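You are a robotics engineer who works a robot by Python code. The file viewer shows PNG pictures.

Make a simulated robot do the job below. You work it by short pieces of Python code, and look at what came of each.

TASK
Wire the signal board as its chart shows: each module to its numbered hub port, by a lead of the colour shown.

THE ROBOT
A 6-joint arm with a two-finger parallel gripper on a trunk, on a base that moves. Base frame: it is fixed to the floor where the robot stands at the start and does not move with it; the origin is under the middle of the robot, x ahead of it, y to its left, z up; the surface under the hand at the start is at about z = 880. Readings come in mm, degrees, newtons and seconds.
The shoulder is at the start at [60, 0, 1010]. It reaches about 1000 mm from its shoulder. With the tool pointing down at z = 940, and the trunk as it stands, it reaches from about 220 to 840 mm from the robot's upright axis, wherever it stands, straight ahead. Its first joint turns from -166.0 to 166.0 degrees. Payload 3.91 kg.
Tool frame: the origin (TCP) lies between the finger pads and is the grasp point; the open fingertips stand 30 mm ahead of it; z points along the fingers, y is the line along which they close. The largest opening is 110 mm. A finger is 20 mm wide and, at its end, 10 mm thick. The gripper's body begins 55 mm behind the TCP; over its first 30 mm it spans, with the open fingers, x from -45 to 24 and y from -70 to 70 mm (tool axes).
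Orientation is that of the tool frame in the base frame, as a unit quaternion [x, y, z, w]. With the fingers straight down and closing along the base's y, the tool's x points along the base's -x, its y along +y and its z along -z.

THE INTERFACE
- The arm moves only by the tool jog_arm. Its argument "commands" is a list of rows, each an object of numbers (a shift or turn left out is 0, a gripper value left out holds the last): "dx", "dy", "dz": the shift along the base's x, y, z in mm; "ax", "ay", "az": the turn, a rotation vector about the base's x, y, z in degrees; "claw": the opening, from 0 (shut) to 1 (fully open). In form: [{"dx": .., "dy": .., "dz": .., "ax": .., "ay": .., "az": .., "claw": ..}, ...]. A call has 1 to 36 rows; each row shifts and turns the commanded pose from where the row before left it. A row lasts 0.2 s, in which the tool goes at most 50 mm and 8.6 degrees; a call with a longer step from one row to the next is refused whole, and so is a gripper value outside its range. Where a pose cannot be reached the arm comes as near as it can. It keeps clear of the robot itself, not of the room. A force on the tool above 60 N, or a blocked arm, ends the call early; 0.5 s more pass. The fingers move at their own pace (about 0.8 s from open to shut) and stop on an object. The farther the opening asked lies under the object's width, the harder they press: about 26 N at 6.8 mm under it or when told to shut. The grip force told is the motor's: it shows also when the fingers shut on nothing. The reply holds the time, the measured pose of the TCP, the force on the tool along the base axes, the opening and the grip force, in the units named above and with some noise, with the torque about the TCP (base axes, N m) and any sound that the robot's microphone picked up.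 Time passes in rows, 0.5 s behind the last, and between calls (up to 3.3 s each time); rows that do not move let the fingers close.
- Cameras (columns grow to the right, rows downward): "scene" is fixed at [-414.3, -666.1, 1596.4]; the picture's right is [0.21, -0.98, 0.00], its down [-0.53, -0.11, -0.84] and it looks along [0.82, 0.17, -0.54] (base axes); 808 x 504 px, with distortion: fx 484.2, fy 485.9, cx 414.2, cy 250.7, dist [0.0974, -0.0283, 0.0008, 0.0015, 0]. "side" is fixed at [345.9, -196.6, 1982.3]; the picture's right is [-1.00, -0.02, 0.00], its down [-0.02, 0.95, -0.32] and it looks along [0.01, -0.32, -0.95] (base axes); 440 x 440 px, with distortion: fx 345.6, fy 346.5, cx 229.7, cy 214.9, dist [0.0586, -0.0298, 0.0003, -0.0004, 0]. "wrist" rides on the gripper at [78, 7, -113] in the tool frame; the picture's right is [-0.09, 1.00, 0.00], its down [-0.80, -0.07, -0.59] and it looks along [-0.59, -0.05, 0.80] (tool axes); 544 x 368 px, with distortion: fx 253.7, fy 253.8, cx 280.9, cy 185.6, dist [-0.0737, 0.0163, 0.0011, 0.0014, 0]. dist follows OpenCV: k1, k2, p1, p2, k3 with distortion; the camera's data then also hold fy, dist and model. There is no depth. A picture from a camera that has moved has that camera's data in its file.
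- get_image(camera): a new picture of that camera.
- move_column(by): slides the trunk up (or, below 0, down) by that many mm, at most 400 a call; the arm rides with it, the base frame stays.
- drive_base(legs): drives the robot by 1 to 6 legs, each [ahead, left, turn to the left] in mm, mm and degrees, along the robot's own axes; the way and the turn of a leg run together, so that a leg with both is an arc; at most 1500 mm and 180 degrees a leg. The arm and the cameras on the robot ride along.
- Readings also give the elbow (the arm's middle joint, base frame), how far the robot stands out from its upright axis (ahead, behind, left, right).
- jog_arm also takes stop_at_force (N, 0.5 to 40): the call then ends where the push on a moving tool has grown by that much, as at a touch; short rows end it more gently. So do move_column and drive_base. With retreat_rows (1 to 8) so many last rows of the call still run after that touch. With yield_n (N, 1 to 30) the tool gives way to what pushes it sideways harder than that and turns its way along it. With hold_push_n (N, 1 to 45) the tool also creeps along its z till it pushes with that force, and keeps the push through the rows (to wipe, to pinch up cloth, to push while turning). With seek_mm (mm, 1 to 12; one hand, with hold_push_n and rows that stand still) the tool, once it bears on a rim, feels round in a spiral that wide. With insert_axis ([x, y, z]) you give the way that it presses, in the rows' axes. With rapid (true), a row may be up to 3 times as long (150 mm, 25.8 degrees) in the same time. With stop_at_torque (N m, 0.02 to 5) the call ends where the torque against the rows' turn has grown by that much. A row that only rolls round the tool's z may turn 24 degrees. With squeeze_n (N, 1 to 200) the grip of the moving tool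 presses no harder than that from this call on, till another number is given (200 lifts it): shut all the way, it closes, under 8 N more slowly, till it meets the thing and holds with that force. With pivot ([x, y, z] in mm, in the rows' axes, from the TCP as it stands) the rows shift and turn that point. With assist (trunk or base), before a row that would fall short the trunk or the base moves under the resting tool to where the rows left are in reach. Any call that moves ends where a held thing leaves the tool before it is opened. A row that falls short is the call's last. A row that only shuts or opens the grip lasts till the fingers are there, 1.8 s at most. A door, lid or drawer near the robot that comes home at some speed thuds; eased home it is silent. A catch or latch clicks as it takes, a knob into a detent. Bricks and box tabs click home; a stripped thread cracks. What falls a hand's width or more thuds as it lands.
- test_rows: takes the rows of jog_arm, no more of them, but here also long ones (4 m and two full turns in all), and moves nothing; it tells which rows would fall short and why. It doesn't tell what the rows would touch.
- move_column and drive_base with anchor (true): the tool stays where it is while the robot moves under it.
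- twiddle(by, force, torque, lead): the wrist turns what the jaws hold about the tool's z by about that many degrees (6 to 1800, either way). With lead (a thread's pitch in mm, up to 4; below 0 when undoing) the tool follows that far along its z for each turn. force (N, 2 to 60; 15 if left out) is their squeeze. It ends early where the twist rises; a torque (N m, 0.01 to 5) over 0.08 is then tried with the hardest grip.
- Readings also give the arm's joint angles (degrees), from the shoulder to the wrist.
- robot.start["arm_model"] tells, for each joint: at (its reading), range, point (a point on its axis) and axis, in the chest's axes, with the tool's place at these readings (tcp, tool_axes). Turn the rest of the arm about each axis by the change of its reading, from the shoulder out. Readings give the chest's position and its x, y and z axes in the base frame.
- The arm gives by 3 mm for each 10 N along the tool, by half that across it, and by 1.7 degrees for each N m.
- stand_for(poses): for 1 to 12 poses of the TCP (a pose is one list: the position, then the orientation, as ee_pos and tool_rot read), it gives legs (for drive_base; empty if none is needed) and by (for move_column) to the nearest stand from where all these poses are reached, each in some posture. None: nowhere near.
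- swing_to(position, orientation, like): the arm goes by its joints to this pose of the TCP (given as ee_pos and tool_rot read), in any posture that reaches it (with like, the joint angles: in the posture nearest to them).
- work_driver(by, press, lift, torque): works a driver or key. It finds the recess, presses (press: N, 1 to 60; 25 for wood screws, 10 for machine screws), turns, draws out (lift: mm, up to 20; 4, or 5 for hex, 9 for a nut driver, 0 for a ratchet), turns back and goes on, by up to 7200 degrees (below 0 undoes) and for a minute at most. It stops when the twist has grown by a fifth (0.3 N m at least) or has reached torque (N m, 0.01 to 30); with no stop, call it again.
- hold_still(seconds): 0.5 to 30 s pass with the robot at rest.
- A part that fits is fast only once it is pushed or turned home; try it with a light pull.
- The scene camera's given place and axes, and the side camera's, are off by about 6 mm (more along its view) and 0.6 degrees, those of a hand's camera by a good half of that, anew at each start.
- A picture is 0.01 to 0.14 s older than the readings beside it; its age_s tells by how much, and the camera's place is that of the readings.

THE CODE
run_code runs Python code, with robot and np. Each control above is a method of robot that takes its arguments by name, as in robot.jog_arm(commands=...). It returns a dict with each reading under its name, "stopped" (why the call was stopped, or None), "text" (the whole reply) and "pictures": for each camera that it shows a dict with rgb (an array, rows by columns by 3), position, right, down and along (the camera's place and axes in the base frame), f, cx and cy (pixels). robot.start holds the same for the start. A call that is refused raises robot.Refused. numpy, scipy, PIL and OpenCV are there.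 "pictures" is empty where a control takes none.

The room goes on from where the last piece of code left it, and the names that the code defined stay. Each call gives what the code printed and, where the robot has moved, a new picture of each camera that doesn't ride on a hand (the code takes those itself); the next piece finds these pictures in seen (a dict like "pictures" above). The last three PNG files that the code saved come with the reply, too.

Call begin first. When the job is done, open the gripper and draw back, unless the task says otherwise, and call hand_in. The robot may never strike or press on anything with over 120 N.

Request:
begin()

```text
The code runs in /workdir/runs/start0.
time_s: 0.0
ee_pos: [431.8, -77.3, 1302.4]
tool_rot: [0.0, 1.0, 0.0, 0.0]
ft_force: [0.5, -0.1, 0.0]
ft_torque: [-0.03, 0.0, 0.02]
finger_gap: 110.1
grip_force: 0.2
joint angles: [1.7, 8.7, 0.0, 63.2, 0.0, 108.1, -1.7]
elbow: [74.9, 1.1, 1443.9]
trunk travel left (down, up): [-425.0, 115.0]
robot x, y, heading: [1.5, -2.9, -0.1]
stands out: [477.0, 280.0, 280.0, 280.0]
chest position: [0.5, 0.4, 1009.1]
chest axes: [[1.0, 0.0, -0.0004], [0.0, 1.0, 0.0001], [0.0004, -0.0001, 1.0]]
at 0 s; pictures: scene, side
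```

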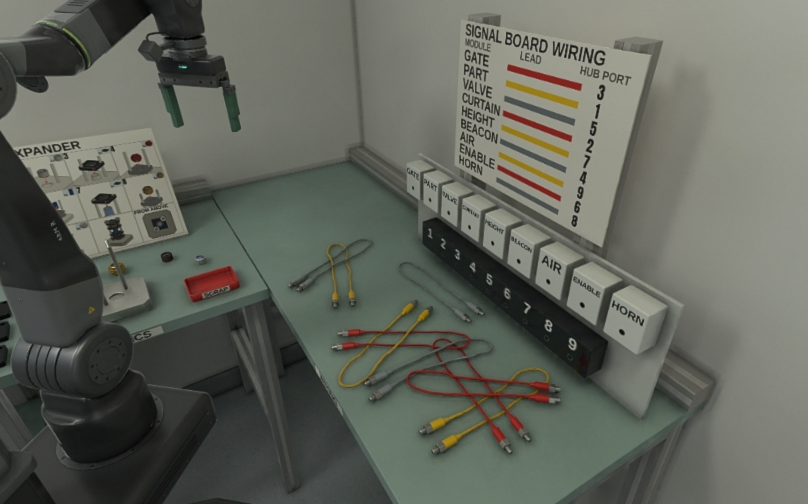

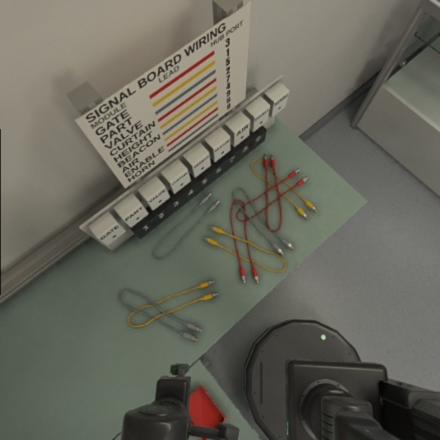

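```python
import numpy as np, cv2
from PIL import Image
print(robot.start.keys())
print(robot.start['arm_model'])
print(robot.start['text'])
P=robot.start['pictures']
for k,v in P.items():
    print(k,{a:b for a,b in v.items() if a!='rgb'})
def save(name,im,s=1,crop=None):
    if crop is not None:
        x0,y0,x1,y1=crop; im=im[y0:y1,x0:x1]
    if s!=1: im=cv2.resize(im,None,fx=s,fy=s,interpolation=cv2.INTER_CUBIC)
    Image.fromarray(im).save(name)
save('a.png',P['scene']['rgb'],3,(270,0,740,480))
save('b.png',P['side']['rgb'],3.5,(60,0,380,380))
w=robot.get_image(camera='wrist')
print(w.keys()); print({a:b for a,b in w['pictures']['wrist'].items() if a!='rgb'})
save('c.png',w['pictures']['wrist']['rgb'],2)
```

```text
dict_keys(['stopped', 'text', 'time_s', 'ee_pos', 'tool_rot', 'ft_force', 'ft_torque', 'finger_gap', 'grip_force', 'joint angles', 'elbow', 'trunk travel left (down, up)', 'robot x, y, heading', 'stands out', 'chest position', 'chest axes', 'pictures', 'arm_model'])
{'at': [1.69, 8.7, 0.0, 63.2, 0.0, 108.11, -1.69], 'range': [[-164.0, 164.0], [-84.0, 118.0], [0.0, 0.0], [2.0, 152.0], [-164.0, 164.0], [-115.0, 115.0], [-172.0, 172.0]], 'point': [[59.7, 0.1, -179.9], [59.6, 0.1, 0.1], [79.1, -0.4, 127.7], [75.0, -0.3, 432.8], [200.0, -4.0, 421.1], [430.6, -75.9, 497.3], [430.7, -75.9, 427.3]], 'axis': [[0.0004, -0.0001, -1.0], [0.0295, 0.9996, -0.0001], [0.0, 0.0, 0.0], [0.0295, 0.9996, -0.0001], [0.95, -0.028, 0.3111], [0.0295, 0.9996, -0.0002], [0.0004, -0.0002, -1.0]], 'slides': [False, False, False, False, False, False, False], 'tcp': [430.7, -75.9, 292.3], 'tool_axes': [[-1.0, 0.0001, -0.0004], [0.0001, 1.0, -0.0002], [0.0004, -0.0002, -1.0]]}
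time_s: 0.0
ee_pos: [431.8, -77.3, 1302.4]
tool_rot: [0.0, 1.0, 0.0, 0.0]
ft_force: [0.5, -0.1, 0.0]
ft_torque: [-0.03, 0.0, 0.02]
finger_gap: 110.1
grip_force: 0.2
joint angles: [1.7, 8.7, 0.0, 63.2, 0.0, 108.1, -1.7]
elbow: [74.9, 1.1, 1443.9]
trunk travel left (down, up): [-425.0, 115.0]
robot x, y, heading: [1.5, -2.9, -0.1]
stands out: [477.0, 280.0, 280.0, 280.0]
chest position: [0.5, 0.4, 1009.1]
chest axes: [[1.0, 0.0, -0.0004], [0.0, 1.0, 0.0001], [0.0004, -0.0001, 1.0]]
scene {'position': array([-414.3, -666.1, 1596.4]), 'right': array([ 0.2066, -0.9784,  0.    ]), 'down': array([-0.5272, -0.1113, -0.8424]), 'along': array([ 0.8243,  0.174 , -0.5388]), 'f': 484.2, 'cx': 414.2, 'cy': 250.7, 'fy': 485.9, 'dist': array([ 0.0974, -0.0283,  0.0008,  0.0015,  0.    ]), 'model': 'radial', 'age_s': 0.031}
wrist {'position': array([ 352.9,  -68.6, 1414.5]), 'right': array([8.760e-02, 9.961e-01, 1.000e-04]), 'down': array([ 0.8014, -0.0705,  0.5939]), 'along': array([ 0.5916, -0.0518, -0.8045]), 'f': 253.7, 'cx': 280.9, 'cy': 185.6, 'fy': 253.8, 'dist': array([-0.0737,  0.0163,  0.0011,  0.0014,  0.    ]), 'model': 'radial', 'age_s': 0.025}
side {'position': array([ 345.9, -196.6, 1982.3]), 'right': array([-0.9997, -0.0249,  0.    ]), 'down': array([-0.0236,  0.9458, -0.3239]), 'along': array([ 0.0081, -0.3238, -0.9461]), 'f': 345.6, 'cx': 229.7, 'cy': 214.9, 'fy': 346.5, 'dist': array([ 0.0586, -0.0298,  0.0003, -0.0004,  0.    ]), 'model': 'radial', 'age_s': 0.016}
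dict_keys(['stopped', 'text', 'taken', 'pictures'])
{'position': array([ 352.9,  -68.6, 1414.5]), 'right': array([8.760e-02, 9.961e-01, 1.000e-04]), 'down': array([ 0.8014, -0.0705,  0.5939]), 'along': array([ 0.5916, -0.0518, -0.8045]), 'f': 253.7, 'cx': 280.9, 'cy': 185.6, 'fy': 253.8, 'dist': array([-0.0737,  0.0163,  0.0011,  0.0014,  0.    ]), 'model': 'radial', 'age_s': 0.025}
at 0 s; pictures: a.png, b.png, c.png
```

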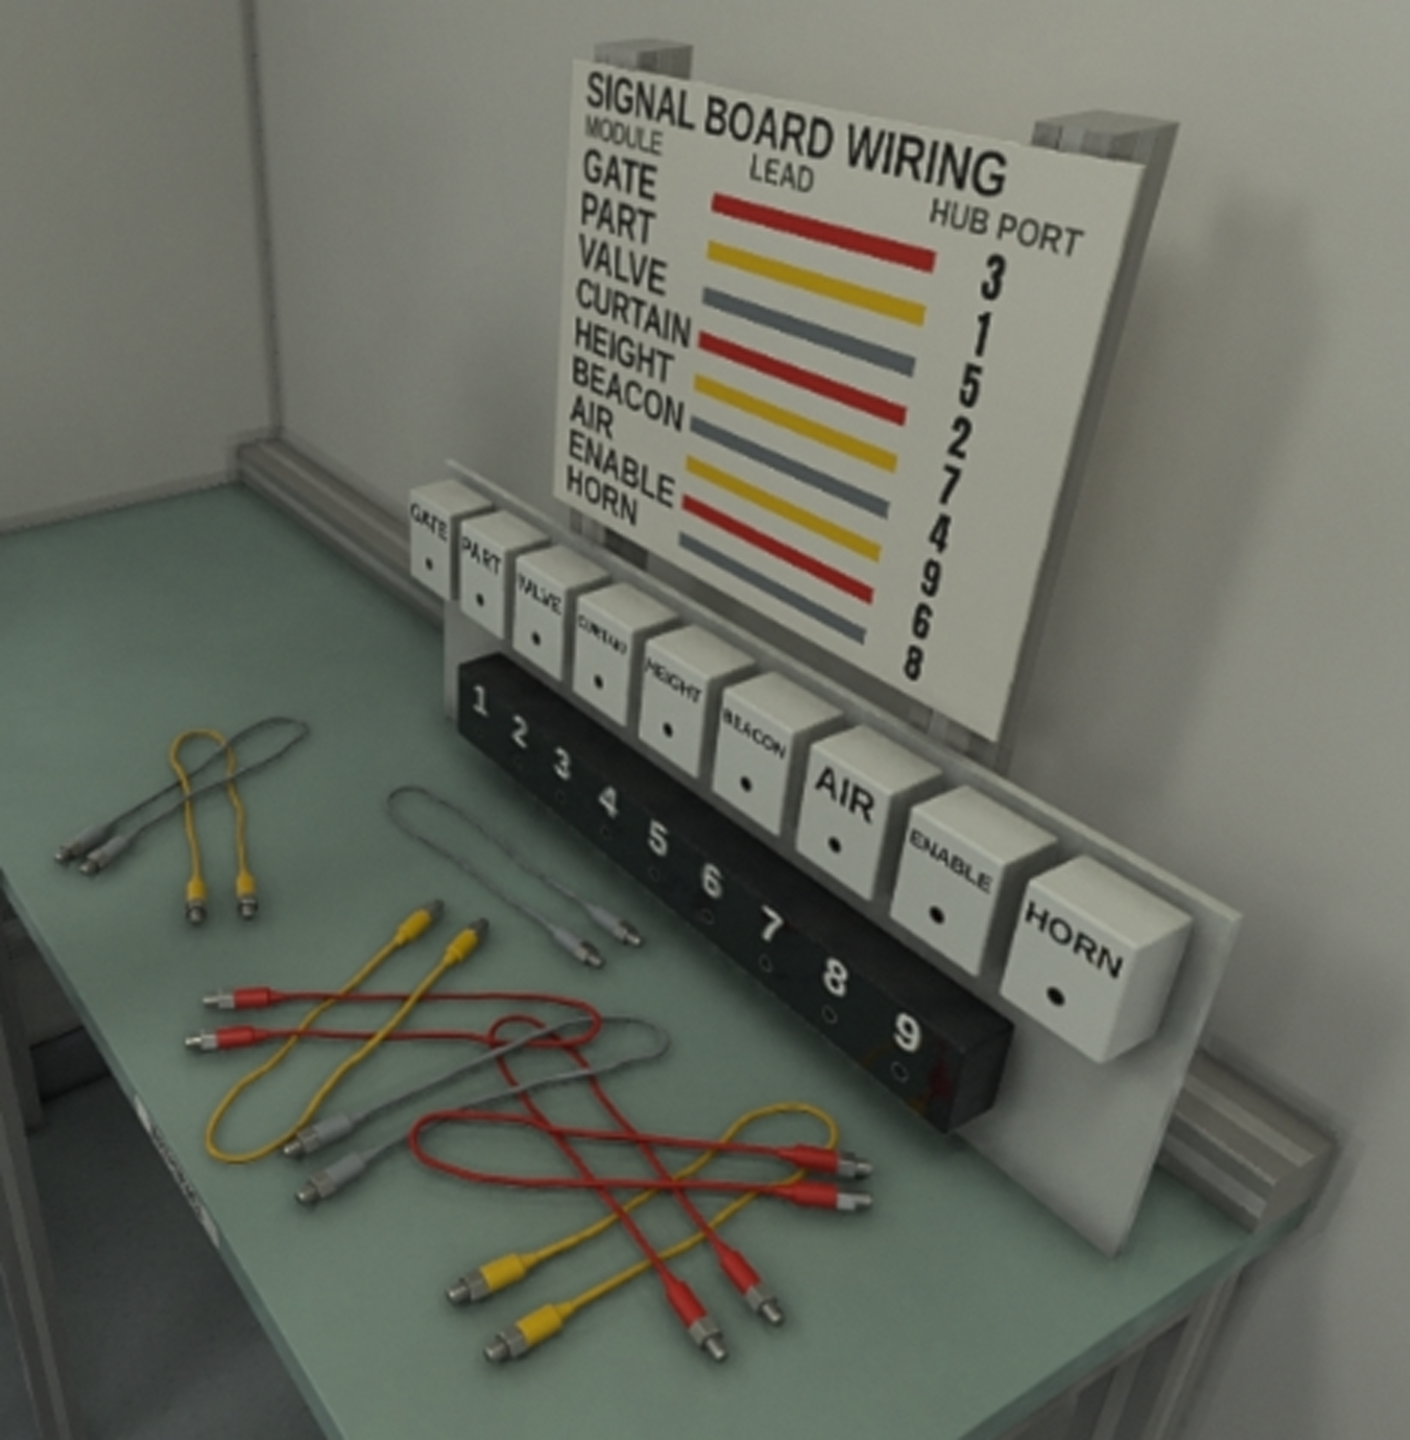

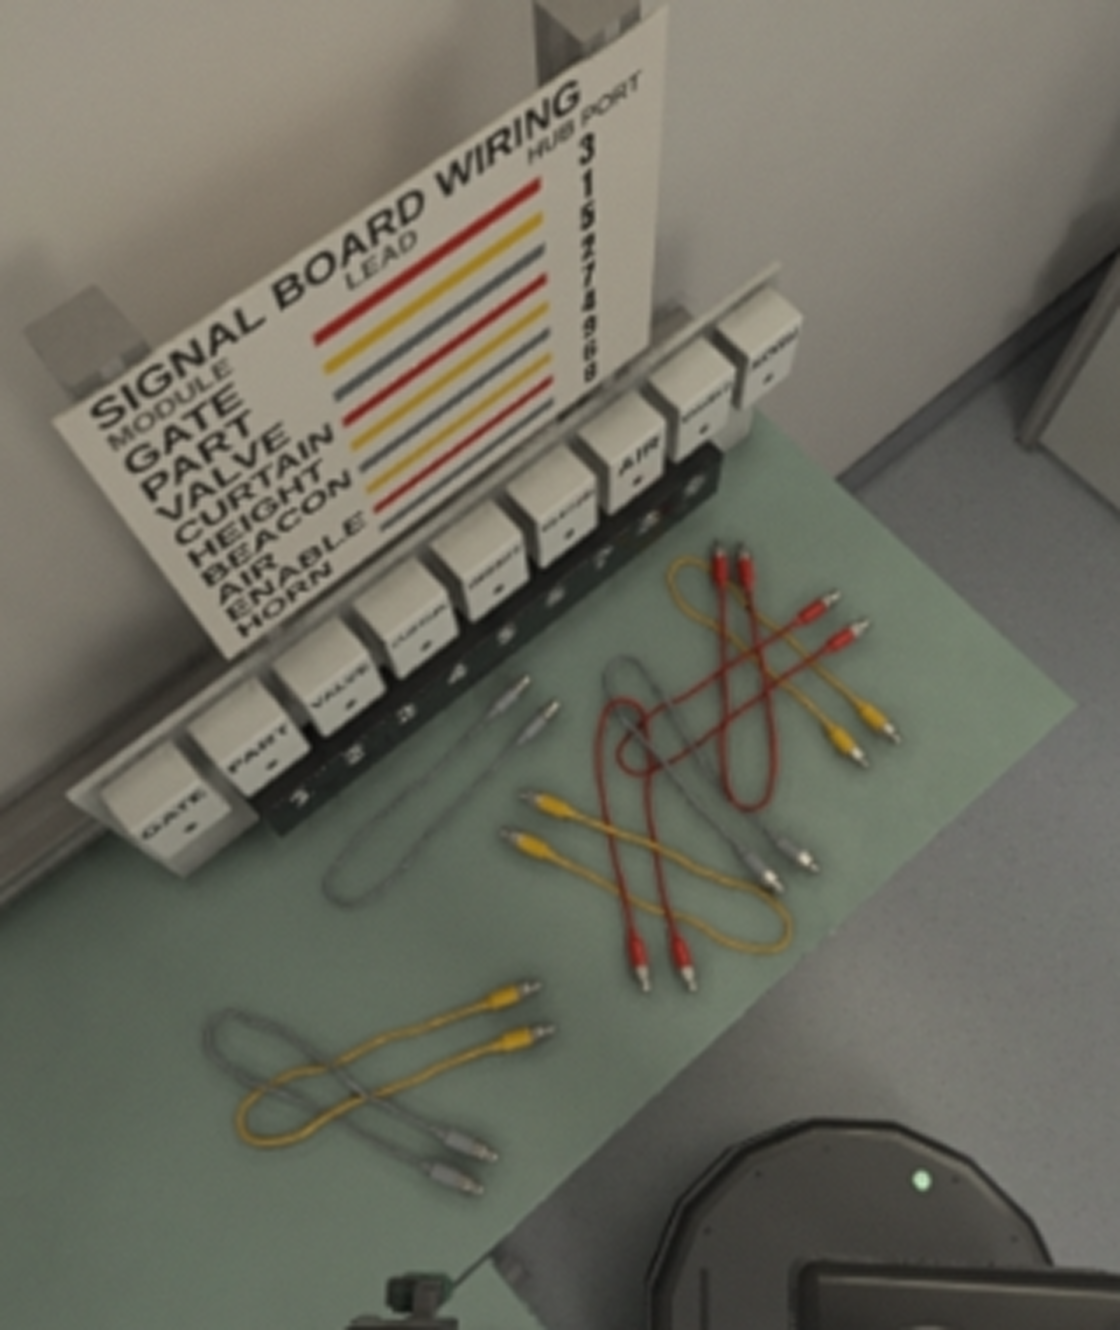

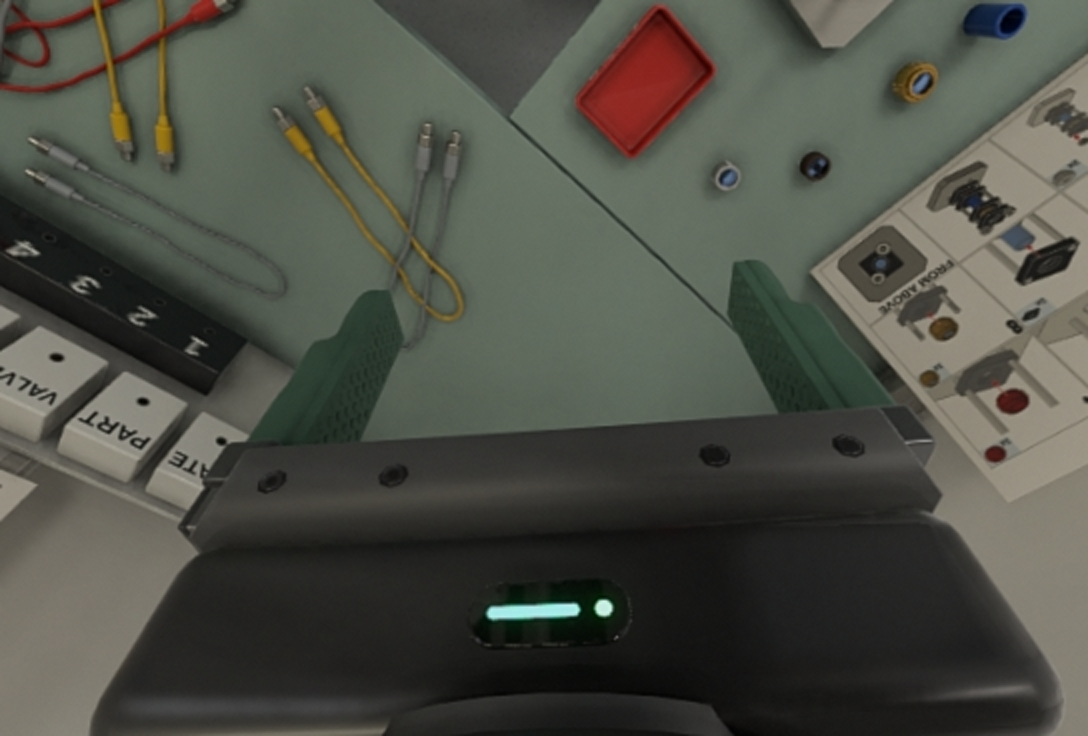

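```python
from scipy.spatial.transform import Rotation as Rot
np.set_printoptions(precision=1,suppress=True,linewidth=160)
def KD(c):
    return np.array([[c['f'],0,c['cx']],[0,c.get('fy',c['f']),c['cy']],[0,0,1.]]),np.array(c['dist'],float)
def CR(c):
    M=np.array([c['right'],c['down'],c['along']],float)
    u,s,vt=np.linalg.svd(M); return u@vt
def ray(c,uv):
    K,D=KD(c)
    n=cv2.undistortPointsIter(np.array(uv,float).reshape(-1,1,2),K,D,None,None,(3,50,1e-9)).reshape(-1,2)
    d=np.c_[n,np.ones(len(n))]@CR(c)
    d/=np.linalg.norm(d,axis=1,keepdims=True)
    return d if np.ndim(uv)>1 else d[0]
def proj(c,X):
    K,D=KD(c)
    Xc=(np.array(X,float).reshape(-1,3)-c['position'])@CR(c).T
    uv,_=cv2.projectPoints(Xc,np.zeros(3),np.zeros(3),K,D)
    uv=uv.reshape(-1,2)
    return uv if np.ndim(X)>1 else uv[0]
def onz(c,uv,z):
    d=ray(c,uv); p=np.array(c['position'])
    t=(z-p[2])/d[...,2]
    return p+d*np.expand_dims(t,-1)
def tri(obs):
    A=np.zeros((3,3));b=np.zeros(3)
    for c,uv in obs:
        d=ray(c,uv);M=np.eye(3)-np.outer(d,d);A+=M;b+=M@c['position']
    X=np.linalg.solve(A,b)
    return X,[np.linalg.norm(proj(c,X)-uv) for c,uv in obs]
sc=P['scene'];sd=P['side']
def A(u,v): return ((u+.5)/3-.5+270,(v+.5)/3-.5)
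def B(u,v): return ((u+.5)/3.5-.5+60,(v+.5)/3.5-.5)
mods_a=[(429,563),(480,600),(536,638),(599,681),(668,729),(746,784),(835,845),(937,915),(1056,996)]
mods_b=[(192,827),(272,764),(350,704),(426,645),(499,588),(569,534),(637,481),(704,428),(768,377)]
for a,b in zip(mods_a,mods_b):
    print(tri([(sc,A(*a)),(sd,B(*b))]))
print('hub 9 label',tri([(sc,A(907,1031)),(sd,B(694,487))]))
print('hub 1 label',tri([(sc,A(480,699)),(sd,B(301,797))]))
for a,b in [((455,1297),(864,762)),((494,1353),(897,738)),((718,1354),(866,623)),((776,1317),(838,594)),((205,1000),(646,990)),((188,1042),(693,990)),((603,962),(556,705)),((642,941),(528,680)),((196,917),(552,1030)),((248,911),(538,986))]:
    print(tri([(sc,A(*a)),(sd,B(*b))]))
print(onz(sd,B(1075,705),880),onz(sd,B(490,1262),880),onz(sd,B(835,478),880))
```

```text
(array([ 660.6, -436.7, 1080.3]), [np.float64(0.6146844528247094), np.float64(0.5697021454878054)])
(array([ 606.1, -489.5, 1078.5]), [np.float64(0.5912987738921248), np.float64(0.5126262638378745)])
(array([ 550.1, -541.8, 1079.3]), [np.float64(0.24094667955504168), np.float64(0.1951060154768286)])
(array([ 493.3, -595. , 1079.8]), [np.float64(0.07264178964043636), np.float64(0.054751970712939836)])
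(array([ 436.7, -647.6, 1080.4]), [np.float64(0.2018844483080486), np.float64(0.1413037568600532)])
(array([ 380.7, -700.1, 1079.7]), [np.float64(0.5411036498884598), np.float64(0.3504188742977999)])
(array([ 324.5, -752.7, 1080. ]), [np.float64(0.9645064313164654), np.float64(0.5754064339757536)])
(array([ 267.4, -805.3, 1081.3]), [np.float64(1.096630862070748), np.float64(0.5989981120573256)])
(array([ 211.4, -857.9, 1082. ]), [np.float64(1.409536243080986), np.float64(0.7000761133980403)])
hub 9 label (array([ 269.4, -802.9,  992.2]), [np.float64(1.7237303304127891), np.float64(0.9247134512625066)])
hub 1 label (array([ 604.5, -490.6,  988.7]), [np.float64(0.22394409519897043), np.float64(0.1854858983145297)])
(array([ 103.1, -566.7,  900.9]), [np.float64(1.3695538479101113), np.float64(0.6944616206165499)])
(array([  71.9, -592.4,  902.3]), [np.float64(2.4543266654549427), np.float64(1.1885258108592698)])
(array([  95.6, -709.2,  904.8]), [np.float64(2.0633800004937677), np.float64(0.9632351803385087)])
(array([ 122.3, -738.4,  908.2]), [np.float64(2.1686960884639253), np.float64(1.0251766332206145)])
(array([ 305.3, -348.9,  898.9]), [np.float64(0.6299065420251033), np.float64(0.42723544228657645)])
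(array([ 264. , -350.7,  898.1]), [np.float64(1.0260157419073592), np.float64(0.6711403763785245)])
(array([ 394.9, -616.6,  904.3]), [np.float64(1.5198907252153484), np.float64(0.9812461693121619)])
(array([ 422.8, -641.6,  905.2]), [np.float64(1.6566887253620102), np.float64(1.0801869166911804)])
(array([ 387.3, -312.4,  901.7]), [np.float64(0.763175489321979), np.float64(0.5632856756453261)])
(array([ 400.8, -349.4,  902.9]), [np.float64(0.549796538772673), np.float64(0.4034159150937233)])
[-108.1 -634.9  880. ] [ 431.9 -124.1  880. ] [ 113.7 -881.7  880. ]
at 0 s; pictures: none, as the robot has not moved
```

```python
import time
HEAD=-46.84
RW=Rot.from_euler('z',HEAD,degrees=True).as_matrix()   # W->base
def w2b(p): return np.array(p,float)@RW.T
def b2w(p): return np.array(p,float)@RW
def camW(c):
    c=dict(c)
    for k in ('position','right','down','along'): c[k]=b2w(c[k])
    return c
scW=camW(sc);sdW=camW(sd)
AM=robot.start['arm_model']
JI=[0,1,3,4,5,6]
def fk(q,chest=np.array([0.5,0.4,1009.1]),CA=np.eye(3),pts=False):
    R=np.eye(3);t=np.zeros(3);out=[];axs=[]
    for k,i in enumerate(JI):
        a=np.array(AM['axis'][i]);a=a/np.linalg.norm(a);p=np.array(AM['point'][i])
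        out.append(R@p+t);axs.append(R@a)
        Ri=Rot.from_rotvec(a*np.radians(q[k]-AM['at'][i])).as_matrix()
        t=t+R@(p-Ri@p);R=R@Ri
    T=np.array(AM['tool_axes']).T
    pos=chest+CA@(R@np.array(AM['tcp'])+t);Rt=CA@R@T
    if pts: return b2w(pos),RW.T@Rt,b2w(np.array(out)@CA.T+chest),b2w(np.array(axs)@CA.T)
    return b2w(pos),RW.T@Rt
LO=np.array([AM['range'][i][0] for i in JI]);HI=np.array([AM['range'][i][1] for i in JI])
def ik(p,R,q0,cz=1009.1,it=60):
    q=np.array(q0,float);ch=np.array([0.5,0.4,cz])
    for _ in range(it):
        pp,RR,pts,axs=fk(q,ch,pts=True)
        e=np.r_[p-pp,200*Rot.from_matrix(R@RR.T).as_rotvec()]
        if np.linalg.norm(e)<0.05: break
        J=np.vstack([np.cross(axs,pp-pts).T,200*axs.T])
        dq=np.degrees(np.linalg.solve(J.T@J+4*np.eye(6),J.T@e))
        m=np.abs(dq).max()
        if m>15: dq*=15/m
        q+=dq
    return q,np.linalg.norm(e)
def TR(yaw,tilt,roll=0):
    # tool leaning 'tilt' from straight down, pointing toward heading yaw (W frame); camera on the rear side for roll 0
    R0=np.diag([-1.,1,-1])
    return Rot.from_euler('z',yaw,degrees=True).as_matrix()@Rot.from_euler('y',-tilt,degrees=True).as_matrix()@R0@Rot.from_euler('z',roll,degrees=True).as_matrix()
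S={}
def upd(r):
    S['r']=r;S['p']=b2w(r['ee_pos']);S['R']=RW.T@Rot.from_quat(r['tool_rot']).as_matrix()
    S['F']=b2w(r['ft_force']);S['T']=b2w(r['ft_torque']);S['gap']=r['finger_gap'];S['q']=np.array(r['joint angles'])[JI];S['cz']=r['chest position'][2]
    return r
upd(robot.start)
def yt(R):
    y=R[:,1];yaw=np.degrees(np.arctan2(-y[0],y[1]))
    h=np.array([np.cos(np.radians(yaw)),np.sin(np.radians(yaw)),0])
    return yaw,np.degrees(np.arctan2(R[:,2]@h,-R[2,2])),np.degrees(np.arcsin(y[2]))
def st(tag=''):
    r=S['r']
    print(tag,'t=%.0f'%r['time_s'],'p',S['p'],'ytb',np.array(yt(S['R'])),'F',S['F'],'gap',S['gap'],'grip',r['grip_force'],'q',np.round(S['q']),'cz',S['cz'],'STOP:'+str(r['stopped']) if r['stopped'] else '')
    for l in r['text'].split('\n'):
        if 'sound' in l.lower() or 'hear' in l.lower() or 'click' in l.lower() or 'thud' in l.lower(): print('   ',l)
st()
for a,b in zip(mods_a,mods_b):
    print(tri([(scW,A(*a)),(sdW,B(*b))])[0])
for cz in (1009,860,760):
  for p,R in [((735,183,1095),TR(0,40)),((735,-433,1095),TR(0,40)),((735,100,975),TR(0,40)),((735,-350,975),TR(0,40)),((735,-124,975),TR(0,40))]:
    print(cz,p,*ik(np.array(p,float),R,[47,20,70,0,60,0],cz))
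```

```text
t=0 p [ 351.8  262.1 1302.4] ytb [46.8  0.   0. ] F [0.4 0.3 0. ] gap 110.1 grip 0.2 q [  2.   9.  63.   0. 108.  -2.] cz 1009.1 
[ 770.4  183.2 1080.3]
[ 771.6  107.3 1078.5]
[ 771.5   30.6 1079.3]
[ 771.5  -47.1 1079.8]
[ 771.1 -124.4 1080.4]
[ 771.1 -201.2 1079.7]
[ 771.  -278.2 1080. ]
[ 770.4 -355.8 1081.3]
[ 770.4 -432.6 1082. ]
1009 (735, 183, 1095) [ 26.9  39.6  65.5 -20.6  38.4  31.9] 0.0014605223172649458
1009 (735, -433, 1095) [ 82.5  64.8  11.2  23.3  71.3 -36.6] 0.00042371824342339294
1009 (735, 100, 975) [ 35.1  45.5  77.  -23.   19.5  30.9] 0.0060977336640973085
1009 (735, -350, 975) [ 77.   59.2  40.9  26.1  47.1 -42.5] 0.011522382648256904
1009 (735, -124, 975) [ 57.3  47.2  66.7  14.7  27.4 -21.2] 2.3635590831294052e-05
860 (735, 183, 1095) [ 26.7  36.4  45.8 -14.7  60.4  23. ] 0.0004903688508817552
860 (735, -433, 1095) [ 82.4  66.6 -13.8  21.   92.6 -27.7] 35.84565191247203
860 (735, 100, 975) [ 34.7  36.4  64.5 -12.   40.4  18.6] 1.4333034980182726e-05
860 (735, -350, 975) [ 76.8  53.8  28.2  21.   63.6 -33.5] 0.018170633356562993
860 (735, -124, 975) [ 57.2  38.9  56.6   9.3  45.4 -14.6] 0.0073333599680024215
760 (735, 183, 1095) [ 26.7  40.1  23.2 -13.   78.8  18.3] 0.0006852381750093204
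760 (735, -433, 1095) [ 82.3  62.5 -17.2  19.9  98.8 -25.4] 87.10921729303524
760 (735, 100, 975) [34.7 34.1 51.6 -9.5 55.3 14.8] 0.004477182553240012
760 (735, -350, 975) [ 76.7  55.9   8.8  19.   79.9 -27.2] 0.01622121425643579
760 (735, -124, 975) [ 57.2  37.   44.    7.7  59.7 -11.8] 0.0169401673156769
at 0 s; pictures: none, as the robot has not moved
```

```python
d=w2b([35,-125,0])
r=upd(robot.drive_base(legs=[[float(d[0]),float(d[1]),0],[0,0,HEAD]]))
print(r['text']);st()
print(b2w(r['chest position']))
w=robot.get_image(camera='wrist')
save('c.png',w['pictures']['wrist']['rgb'],2)
```

```text
time_s: 3.3
ee_pos: [177.1, -475.7, 1302.6]
tool_rot: [0.394, 0.919, 0.001, 0.0]
ft_force: [1.0, 0.6, 0.1]
ft_torque: [0.01, 0.0, -0.01]
finger_gap: 110.1
grip_force: 0.0
joint angles: [1.7, 8.8, 0.0, 63.1, 0.1, 108.1, -1.7]
elbow: [-15.1, -165.1, 1441.1]
trunk travel left (down, up): [-425.0, 115.0]
robot x, y, heading: [-68.1, -110.4, -46.5]
stands out: [477.0, 280.0, 280.0, 280.0]
chest position: [-65.5, -110.7, 1009.9]
chest axes: [[0.6893, -0.7244, -0.0004], [0.7244, 0.6893, 0.0002], [0.0001, -0.0004, 1.0]]
 t=3 p [ 468.1 -196.2 1302.6] ytb [ 0.4 -0.   0.1] F [0.2 1.1 0.1] gap 110.1 grip 0.0 q [  2.   9.  63.   0. 108.  -2.] cz 1009.9 
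[  35.9 -123.5 1009.9]
at 3 s; pictures: scene, side, c.png
```

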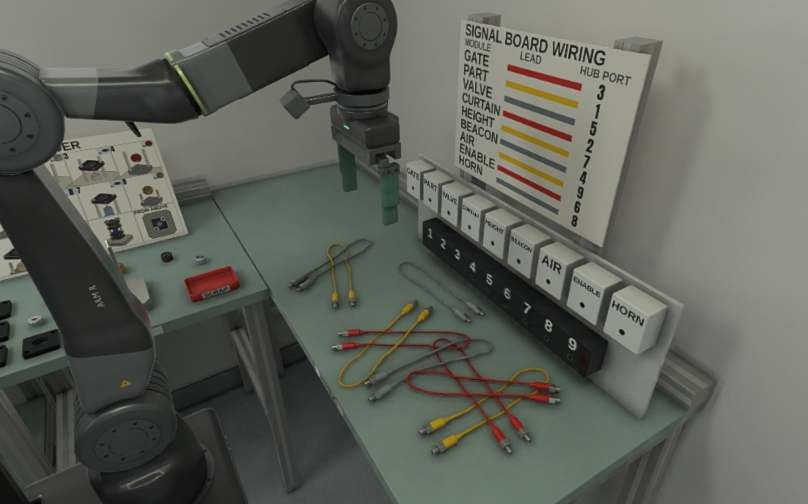

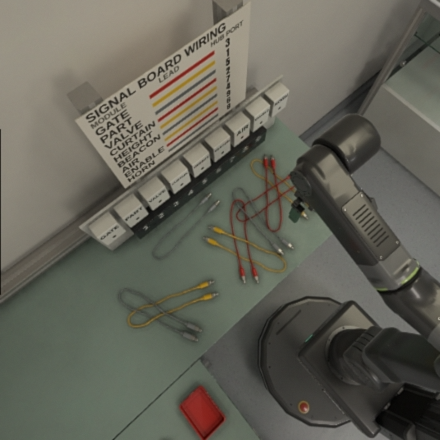

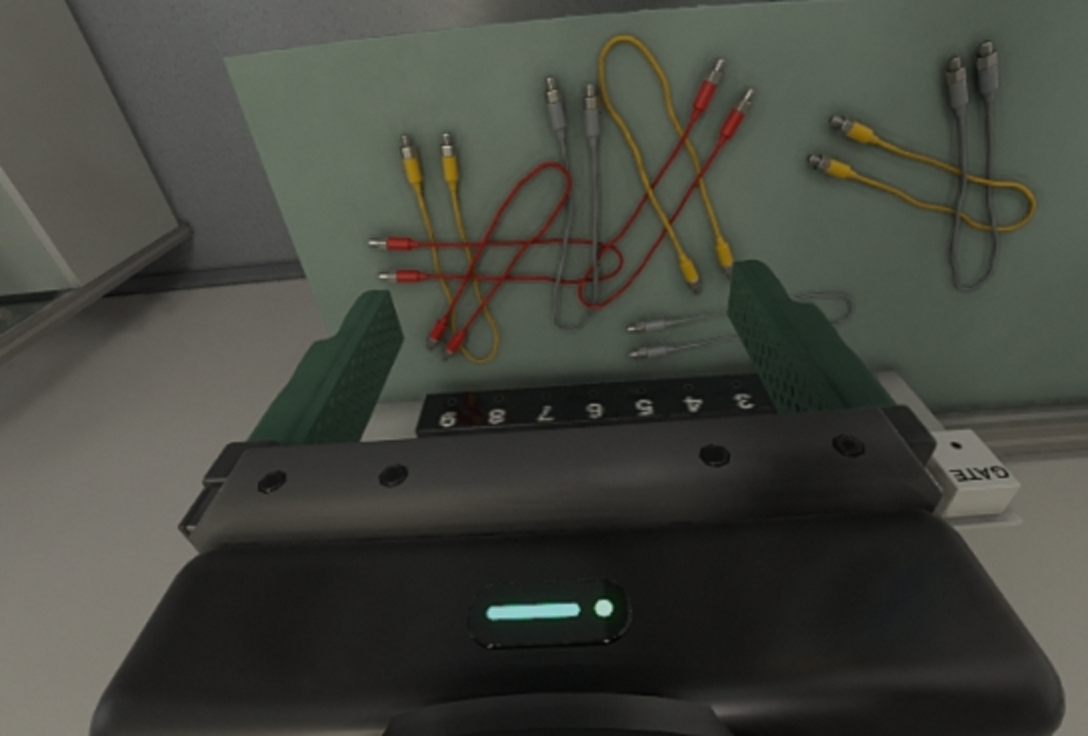

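```python
CH=np.array(r['chest position']);CA=np.array(r['chest axes']).T
def ik(p,R,q0,cz=None,it=80):
    q=np.array(q0,float);ch=np.array([CH[0],CH[1],S['cz'] if cz is None else cz])
    for _ in range(it):
        pp,RR,pts,axs=fk(q,ch,CA,pts=True)
        e=np.r_[p-pp,200*Rot.from_matrix(R@RR.T).as_rotvec()]
        if np.linalg.norm(e)<0.05: break
        J=np.vstack([np.cross(axs,pp-pts).T,200*axs.T])
        dq=np.degrees(np.linalg.solve(J.T@J+4*np.eye(6),J.T@e))
        m=np.abs(dq).max()
        if m>15: dq*=15/m
        q+=dq
    return q,np.linalg.norm(e)
def row(d=(0,0,0),a=(0,0,0),claw=None):
    d=w2b(d);a=w2b(a)
    o=dict(dx=float(d[0]),dy=float(d[1]),dz=float(d[2]),ax=float(a[0]),ay=float(a[1]),az=float(a[2]))
    if claw is not None:o['claw']=float(claw)
    return o
def seg(p0,R0,p1,R1,v=35,w=7):
    d=np.array(p1,float)-p0;a=Rot.from_matrix(R1@R0.T).as_rotvec(degrees=True)
    n=max(1,int(np.ceil(max(np.linalg.norm(d)/v,np.linalg.norm(a)/w))))
    return [(d/n,a/n)]*n
def check(segs,p,R):
    q=S['q'].copy();p=p.copy();bad=[]
    for i,(d,a) in enumerate(segs):
        p=p+d;R=Rot.from_rotvec(a,degrees=True).as_matrix()@R
        q2,e=ik(p,R,q)
        if e>1 or (q2<LO+1).any() or (q2>HI-1).any() or np.abs(q2-q).max()>30: bad.append((i,np.round(q2),round(e,1)))
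        q=q2
    return bad,q
def path(pts,v=35,w=7,claw=None,force=False,**kw):
    p,R=S['p'],S['R'];segs=[]
    for p1,R1 in pts:
        p1=p if p1 is None else np.array(p1,float);R1=R if R1 is None else R1
        segs+=seg(p,R,p1,R1,v,w);p,R=p1,R1
    bad,q=check(segs,S['p'],S['R'])
    if bad and not force: raise Exception('path bad %s'%bad[:3])
    for i in range(0,len(segs),36):
        r=upd(robot.jog_arm(commands=[row(d,a,claw) for d,a in segs[i:i+36]],**kw))
        if r['stopped']:
            st('!!');return r
    return r
def go(p=None,R=None,**kw): return path([(p,R)],**kw)
def still(n=1,**kw): return upd(robot.jog_arm(commands=[row()]*n,**kw))
def wr():
    c=camW(robot.get_image(camera='wrist')['pictures']['wrist'])
    return c
def shot(name): return camW(robot.get_image(camera=name)['pictures'][name])
go([560,-124,1130],TR(0,-15));st()
for i in range(5):
    upd(robot.hold_still(seconds=0.5));st()
    c=wr();print(c['position'],np.round(c['along']*1000),S['R'].T@(c['position']-S['p']))
save('c.png',c['rgb'][::-1,::-1],2.5)
```

```text
t=6 p [ 561.2 -127.6 1128.8] ytb [  0.4 -15.1   0.2] F [-0.2  0.5  0.1] gap 110.1 grip 0.0 q [ -6.  28.  67.   2. 100.   7.] cz 1009.8 
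 t=6 p [ 561.2 -127.6 1128.8] ytb [  0.4 -15.1   0.2] F [0.2 0.2 0.9] gap 110.1 grip 0.1 q [ -6.  28.  67.   2. 100.   7.] cz 1009.8 
[ 514.3 -121.4 1255.9] [ 362.  -48. -931.] [  78.2    6.8 -110.5]
 t=6 p [ 561.2 -127.6 1128.8] ytb [  0.4 -15.1   0.2] F [-0.2 -0.8 -0.1] gap 110.1 grip 0.0 q [ -6.  28.  67.   2. 100.   7.] cz 1009.8 
[ 514.4 -121.3 1255.9] [ 361.  -48. -931.] [  78.2    7.  -110.5]
 t=7 p [ 561.2 -127.6 1128.8] ytb [  0.4 -15.1   0.2] F [ 0.2  0.2 -0.5] gap 110.1 grip 0.0 q [ -6.  28.  67.   2. 100.   7.] cz 1009.8 
[ 514.4 -121.3 1255.9] [ 361.  -48. -931.] [  78.2    7.  -110.5]
 t=8 p [ 561.2 -127.6 1128.8] ytb [  0.4 -15.1   0.2] F [0.2 0.4 0.4] gap 110.1 grip 0.0 q [ -6.  28.  67.   2. 100.   7.] cz 1009.8 
[ 514.4 -121.3 1255.9] [ 361.  -48. -931.] [  78.2    6.9 -110.6]
 t=8 p [ 561.2 -127.6 1128.8] ytb [  0.4 -15.1   0.2] F [0.3 0.6 0.4] gap 110.1 grip 0.2 q [ -6.  28.  67.   2. 100.   7.] cz 1009.8 
[ 514.4 -121.3 1255.9] [ 361.  -48. -931.] [  78.2    6.9 -110.6]
at 8 s; pictures: scene, side, c.png
```

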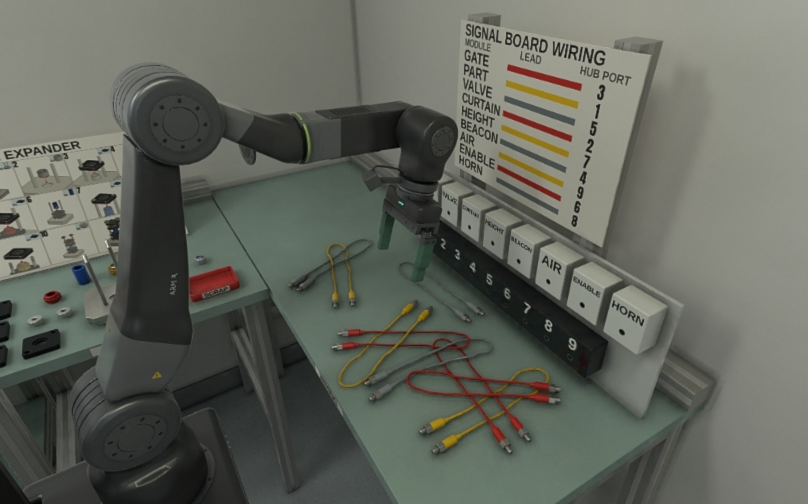

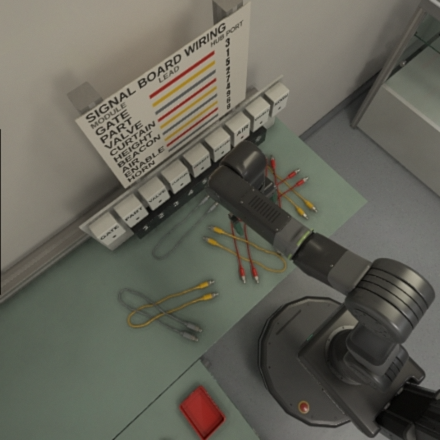

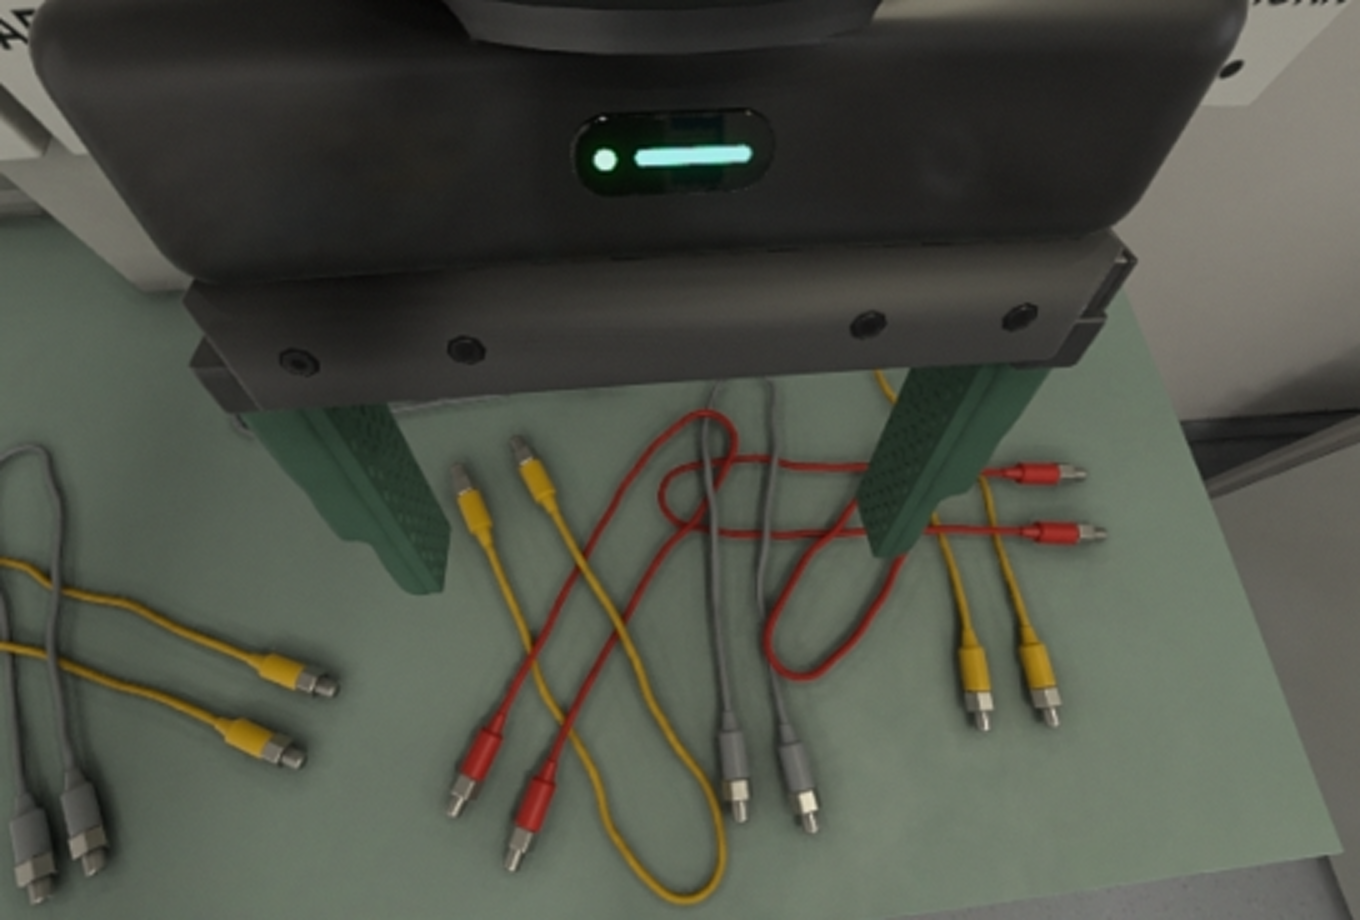

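```python
go([520,-124,1200],TR(0,10))
upd(robot.move_column(by=-150,anchor=True));st()
CAL=[]
def cal():
    upd(robot.hold_still(seconds=0.5));c=wr();c['p']=S['p'].copy();c['R']=S['R'].copy();c['q']=S['q'].copy();c['cz']=S['cz'];CAL.append(c)
    Rc=CR(c)@S['R']
    print(len(CAL)-1,'p',S['p'],'cam in tool',S['R'].T@(c['position']-S['p']),np.round(Rc[2]*1000),np.round(Rc[0]*1000),'fk',fk(S['q'],np.array(S['r']['chest position']),np.array(S['r']['chest axes']).T)[0]-S['p'])
    return c
go([620,-124,1130],TR(0,45));c=cal();save('a.png',c['rgb'][::-1,::-1],2)
go([690,-124,1090],TR(0,45));c=cal();save('b.png',c['rgb'][::-1,::-1],2)
go([660,-124,1010],TR(0,40));c=cal();save('c.png',c['rgb'][::-1,::-1],2)
st()
```

```text
t=12 p [ 519.5 -122.3 1199.7] ytb [-0.3 10.2  0.1] F [-0.5 -0.1  0. ] gap 110.1 grip 0.0 q [ -9.  11.  53.  -2. 105.  10.] cz 859.4 
0 p [ 620.7 -123.4 1131.1] cam in tool [  78.6    6.5 -113.5] [-591.  -55.  805.] [-88. 996.   3.] fk [-0.6  0.9 -0.3]
1 p [ 689.1 -125.9 1088.6] cam in tool [  79.3    6.9 -113.2] [-592.  -51.  804.] [-88. 996.  -1.] fk [-0.3  1.   0.4]
2 p [ 658.8 -125.9 1012.7] cam in tool [  78.3    8.7 -110.5] [-593.  -50.  804.] [-87. 996.  -2.] fk [ 1.3  2.3 -0.7]
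 t=17 p [ 658.8 -125.9 1012.7] ytb [ 0.2 39.9  0.2] F [-0.1 -0.6 -0.2] gap 110.1 grip 0.1 q [-8. 18. 84. -8. 39. 13.] cz 859.4
at 17 s; pictures: scene, side, a.png, b.png, c.png
```

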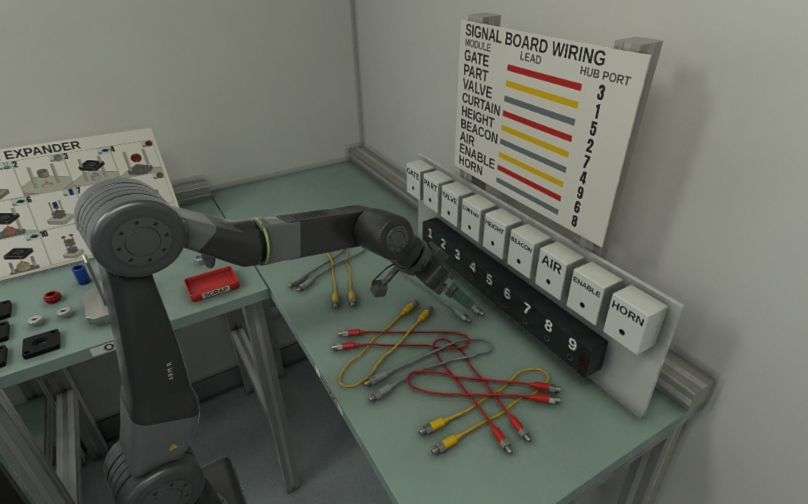

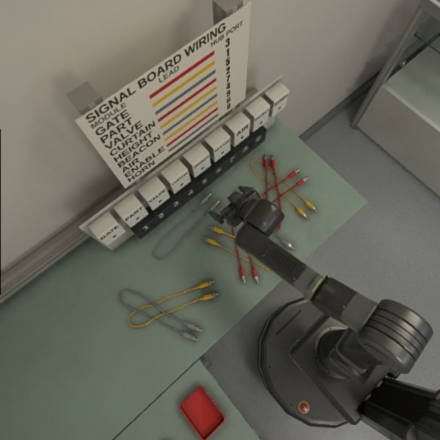

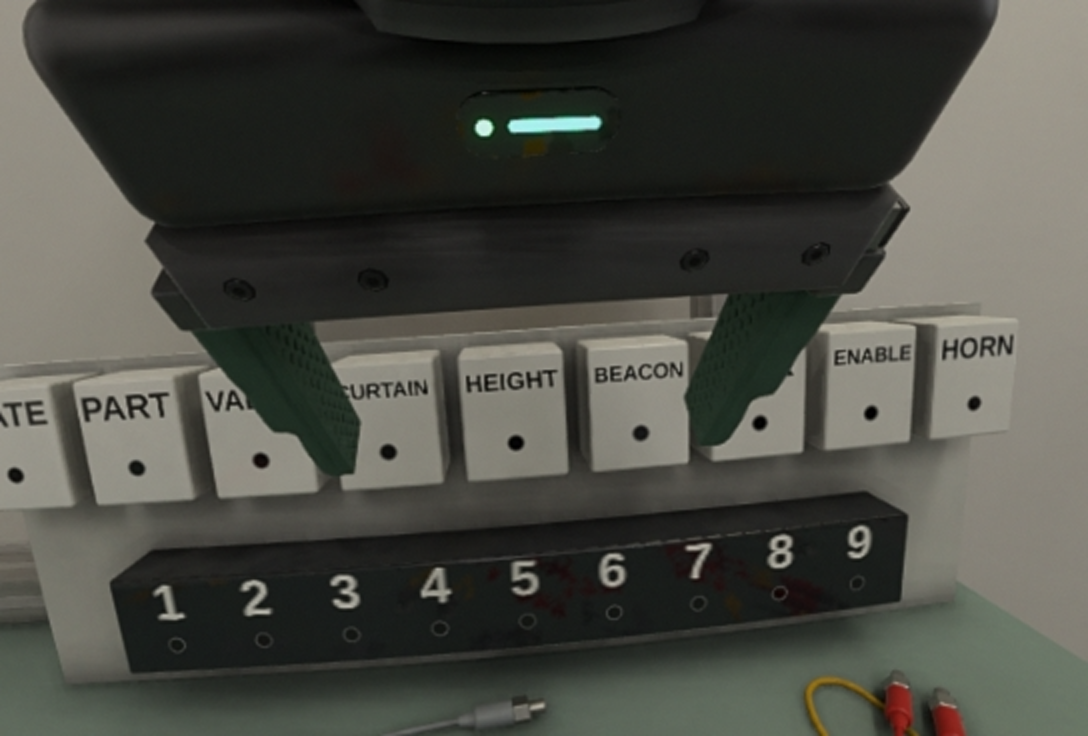

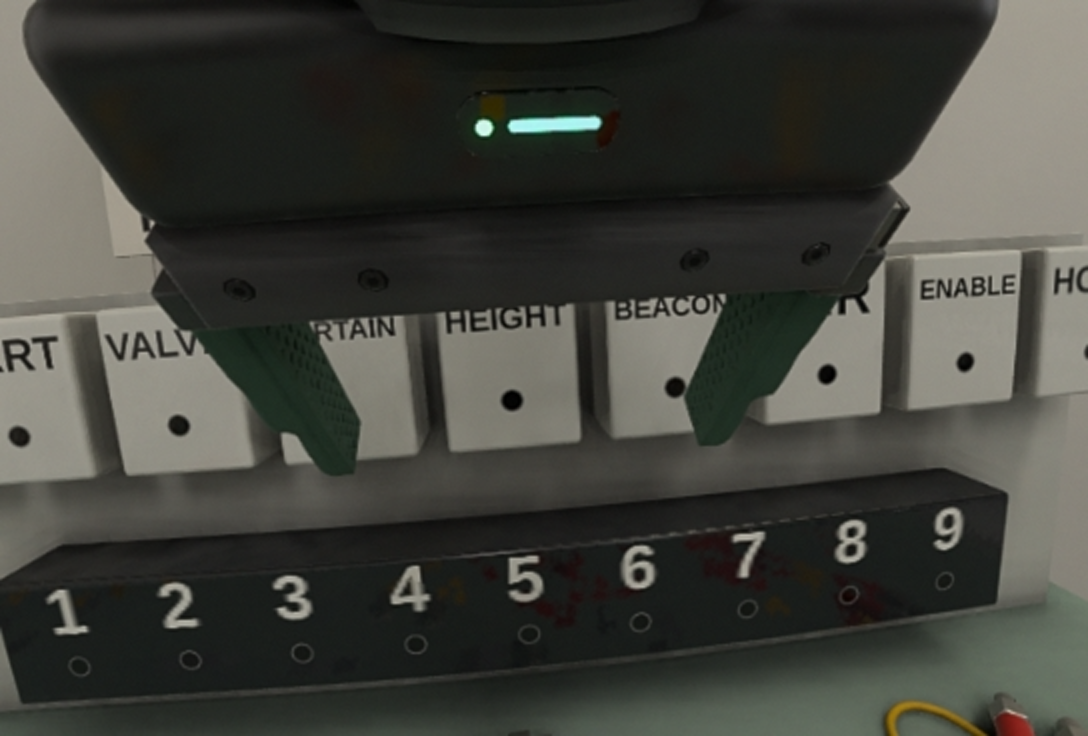

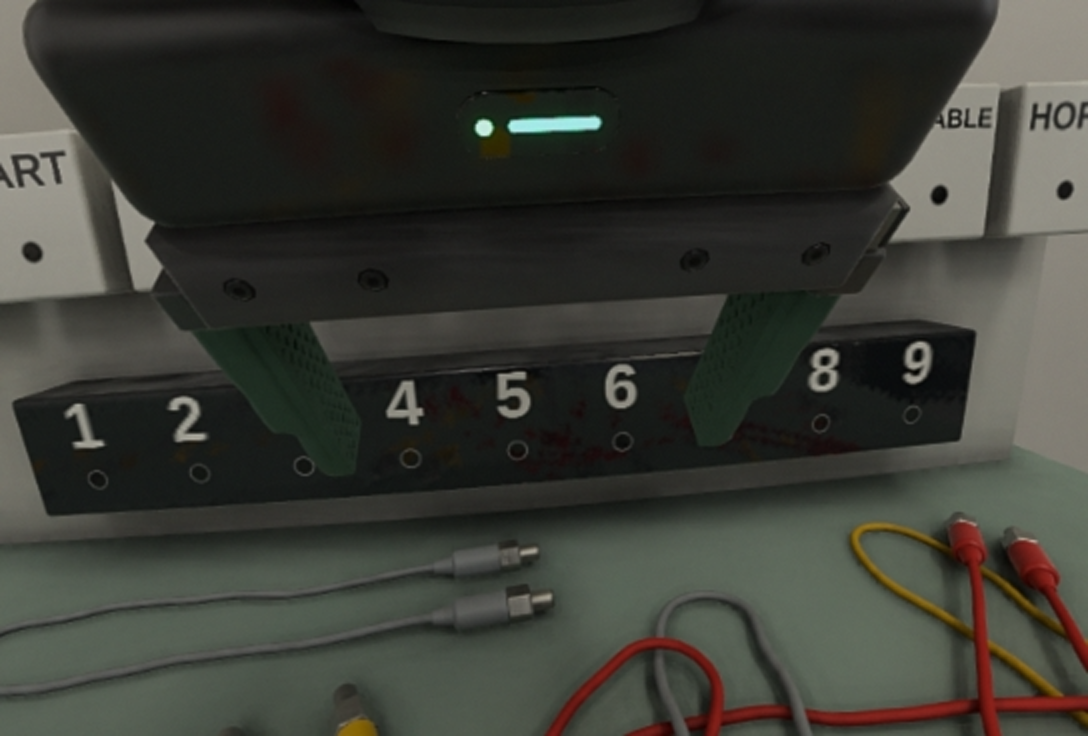

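```python
views=[([660,-124,1090],TR(0,25)),([680,30,1100],TR(0,45)),([690,140,1060],TR(0,45)),([680,60,1010],TR(0,45)),([660,-20,1090],TR(-30,45)),([670,-124,1100],TR(0,60,30)),([670,-124,1100],TR(0,50,-30)),([660,-230,1090],TR(30,45)),([680,-300,1010],TR(0,45)),([690,-390,1070],TR(0,45)),([680,-280,1120],TR(0,45)),([700,-124,1130],TR(0,35))]
for p,R in views:
    go(p,R);c=cal()
def mont(ims,cols):
    h=max(i.shape[0] for i in ims);w=max(i.shape[1] for i in ims)
    rows=(len(ims)+cols-1)//cols;M=np.zeros((h*rows,w*cols,3),np.uint8)
    for k,i in enumerate(ims): M[(k//cols)*h:(k//cols)*h+i.shape[0],(k%cols)*w:(k%cols)*w+i.shape[1]]=i
    return M
save('a.png',mont([c['rgb'][::-1,::-1] for c in CAL[3:]],3),0.8)
```

```text
3 p [ 661.  -120.7 1089.4] cam in tool [  80.     5.9 -113.4] [-595.  -51.  802.] [-89. 996.  -3.] fk [-0.8  1.4  0.5]
4 p [ 683.7   28.7 1099.6] cam in tool [  78.7    8.6 -113.1] [-591.  -51.  805.] [-86. 996.   0.] fk [-0.8  2.1 -0.4]
5 p [ 687.8  140.7 1059. ] cam in tool [  77.9    7.7 -113.7] [-591.  -53.  805.] [-88. 996.   1.] fk [1.1 0.5 1.3]
6 p [ 678.2   58.9 1008.1] cam in tool [  77.3    6.8 -112.6] [-592.  -54.  804.] [-87. 996.   3.] fk [1.7 0.3 0.8]
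7 p [ 659.8  -18.7 1092.1] cam in tool [  79.2    7.4 -112.3] [-591.  -51.  805.] [-87. 996.   0.] fk [ 0.6 -0.1 -0.3]
8 p [ 672.  -124.9 1101.3] cam in tool [  79.1    5.7 -112.6] [-592.  -49.  804.] [-85. 996.  -2.] fk [-0.9 -0.6  0.2]
9 p [ 668.8 -123.9 1099.2] cam in tool [  79.     7.5 -111.7] [-592.  -49.  805.] [-87. 996.  -3.] fk [-1.1  0.5  0.6]
10 p [ 658.3 -231.7 1091.6] cam in tool [  79.3    7.2 -112.1] [-594.  -52.  803.] [-88. 996.   0.] fk [-0.4 -0.7  0.8]
11 p [ 679.2 -299.2 1008.5] cam in tool [  77.5    6.4 -113.3] [-592.  -51.  805.] [-87. 996.  -1.] fk [-0.8 -0.1  2. ]
12 p [ 690.3 -389.4 1069.7] cam in tool [  77.5    7.7 -112.4] [-593.  -51.  804.] [-86. 996.   0.] fk [0.4 0.7 1.8]
13 p [ 680.7 -278.2 1120. ] cam in tool [  78.2    7.2 -112.2] [-592.  -52.  804.] [-88. 996.  -0.] fk [0.5 0.1 0.3]
14 p [ 702.9 -125.4 1128. ] cam in tool [  77.6    5.9 -112.9] [-593.  -54.  804.] [-90. 996.   1.] fk [-0.1 -1.2  0.8]
at 43 s; pictures: scene, side, a.png
```

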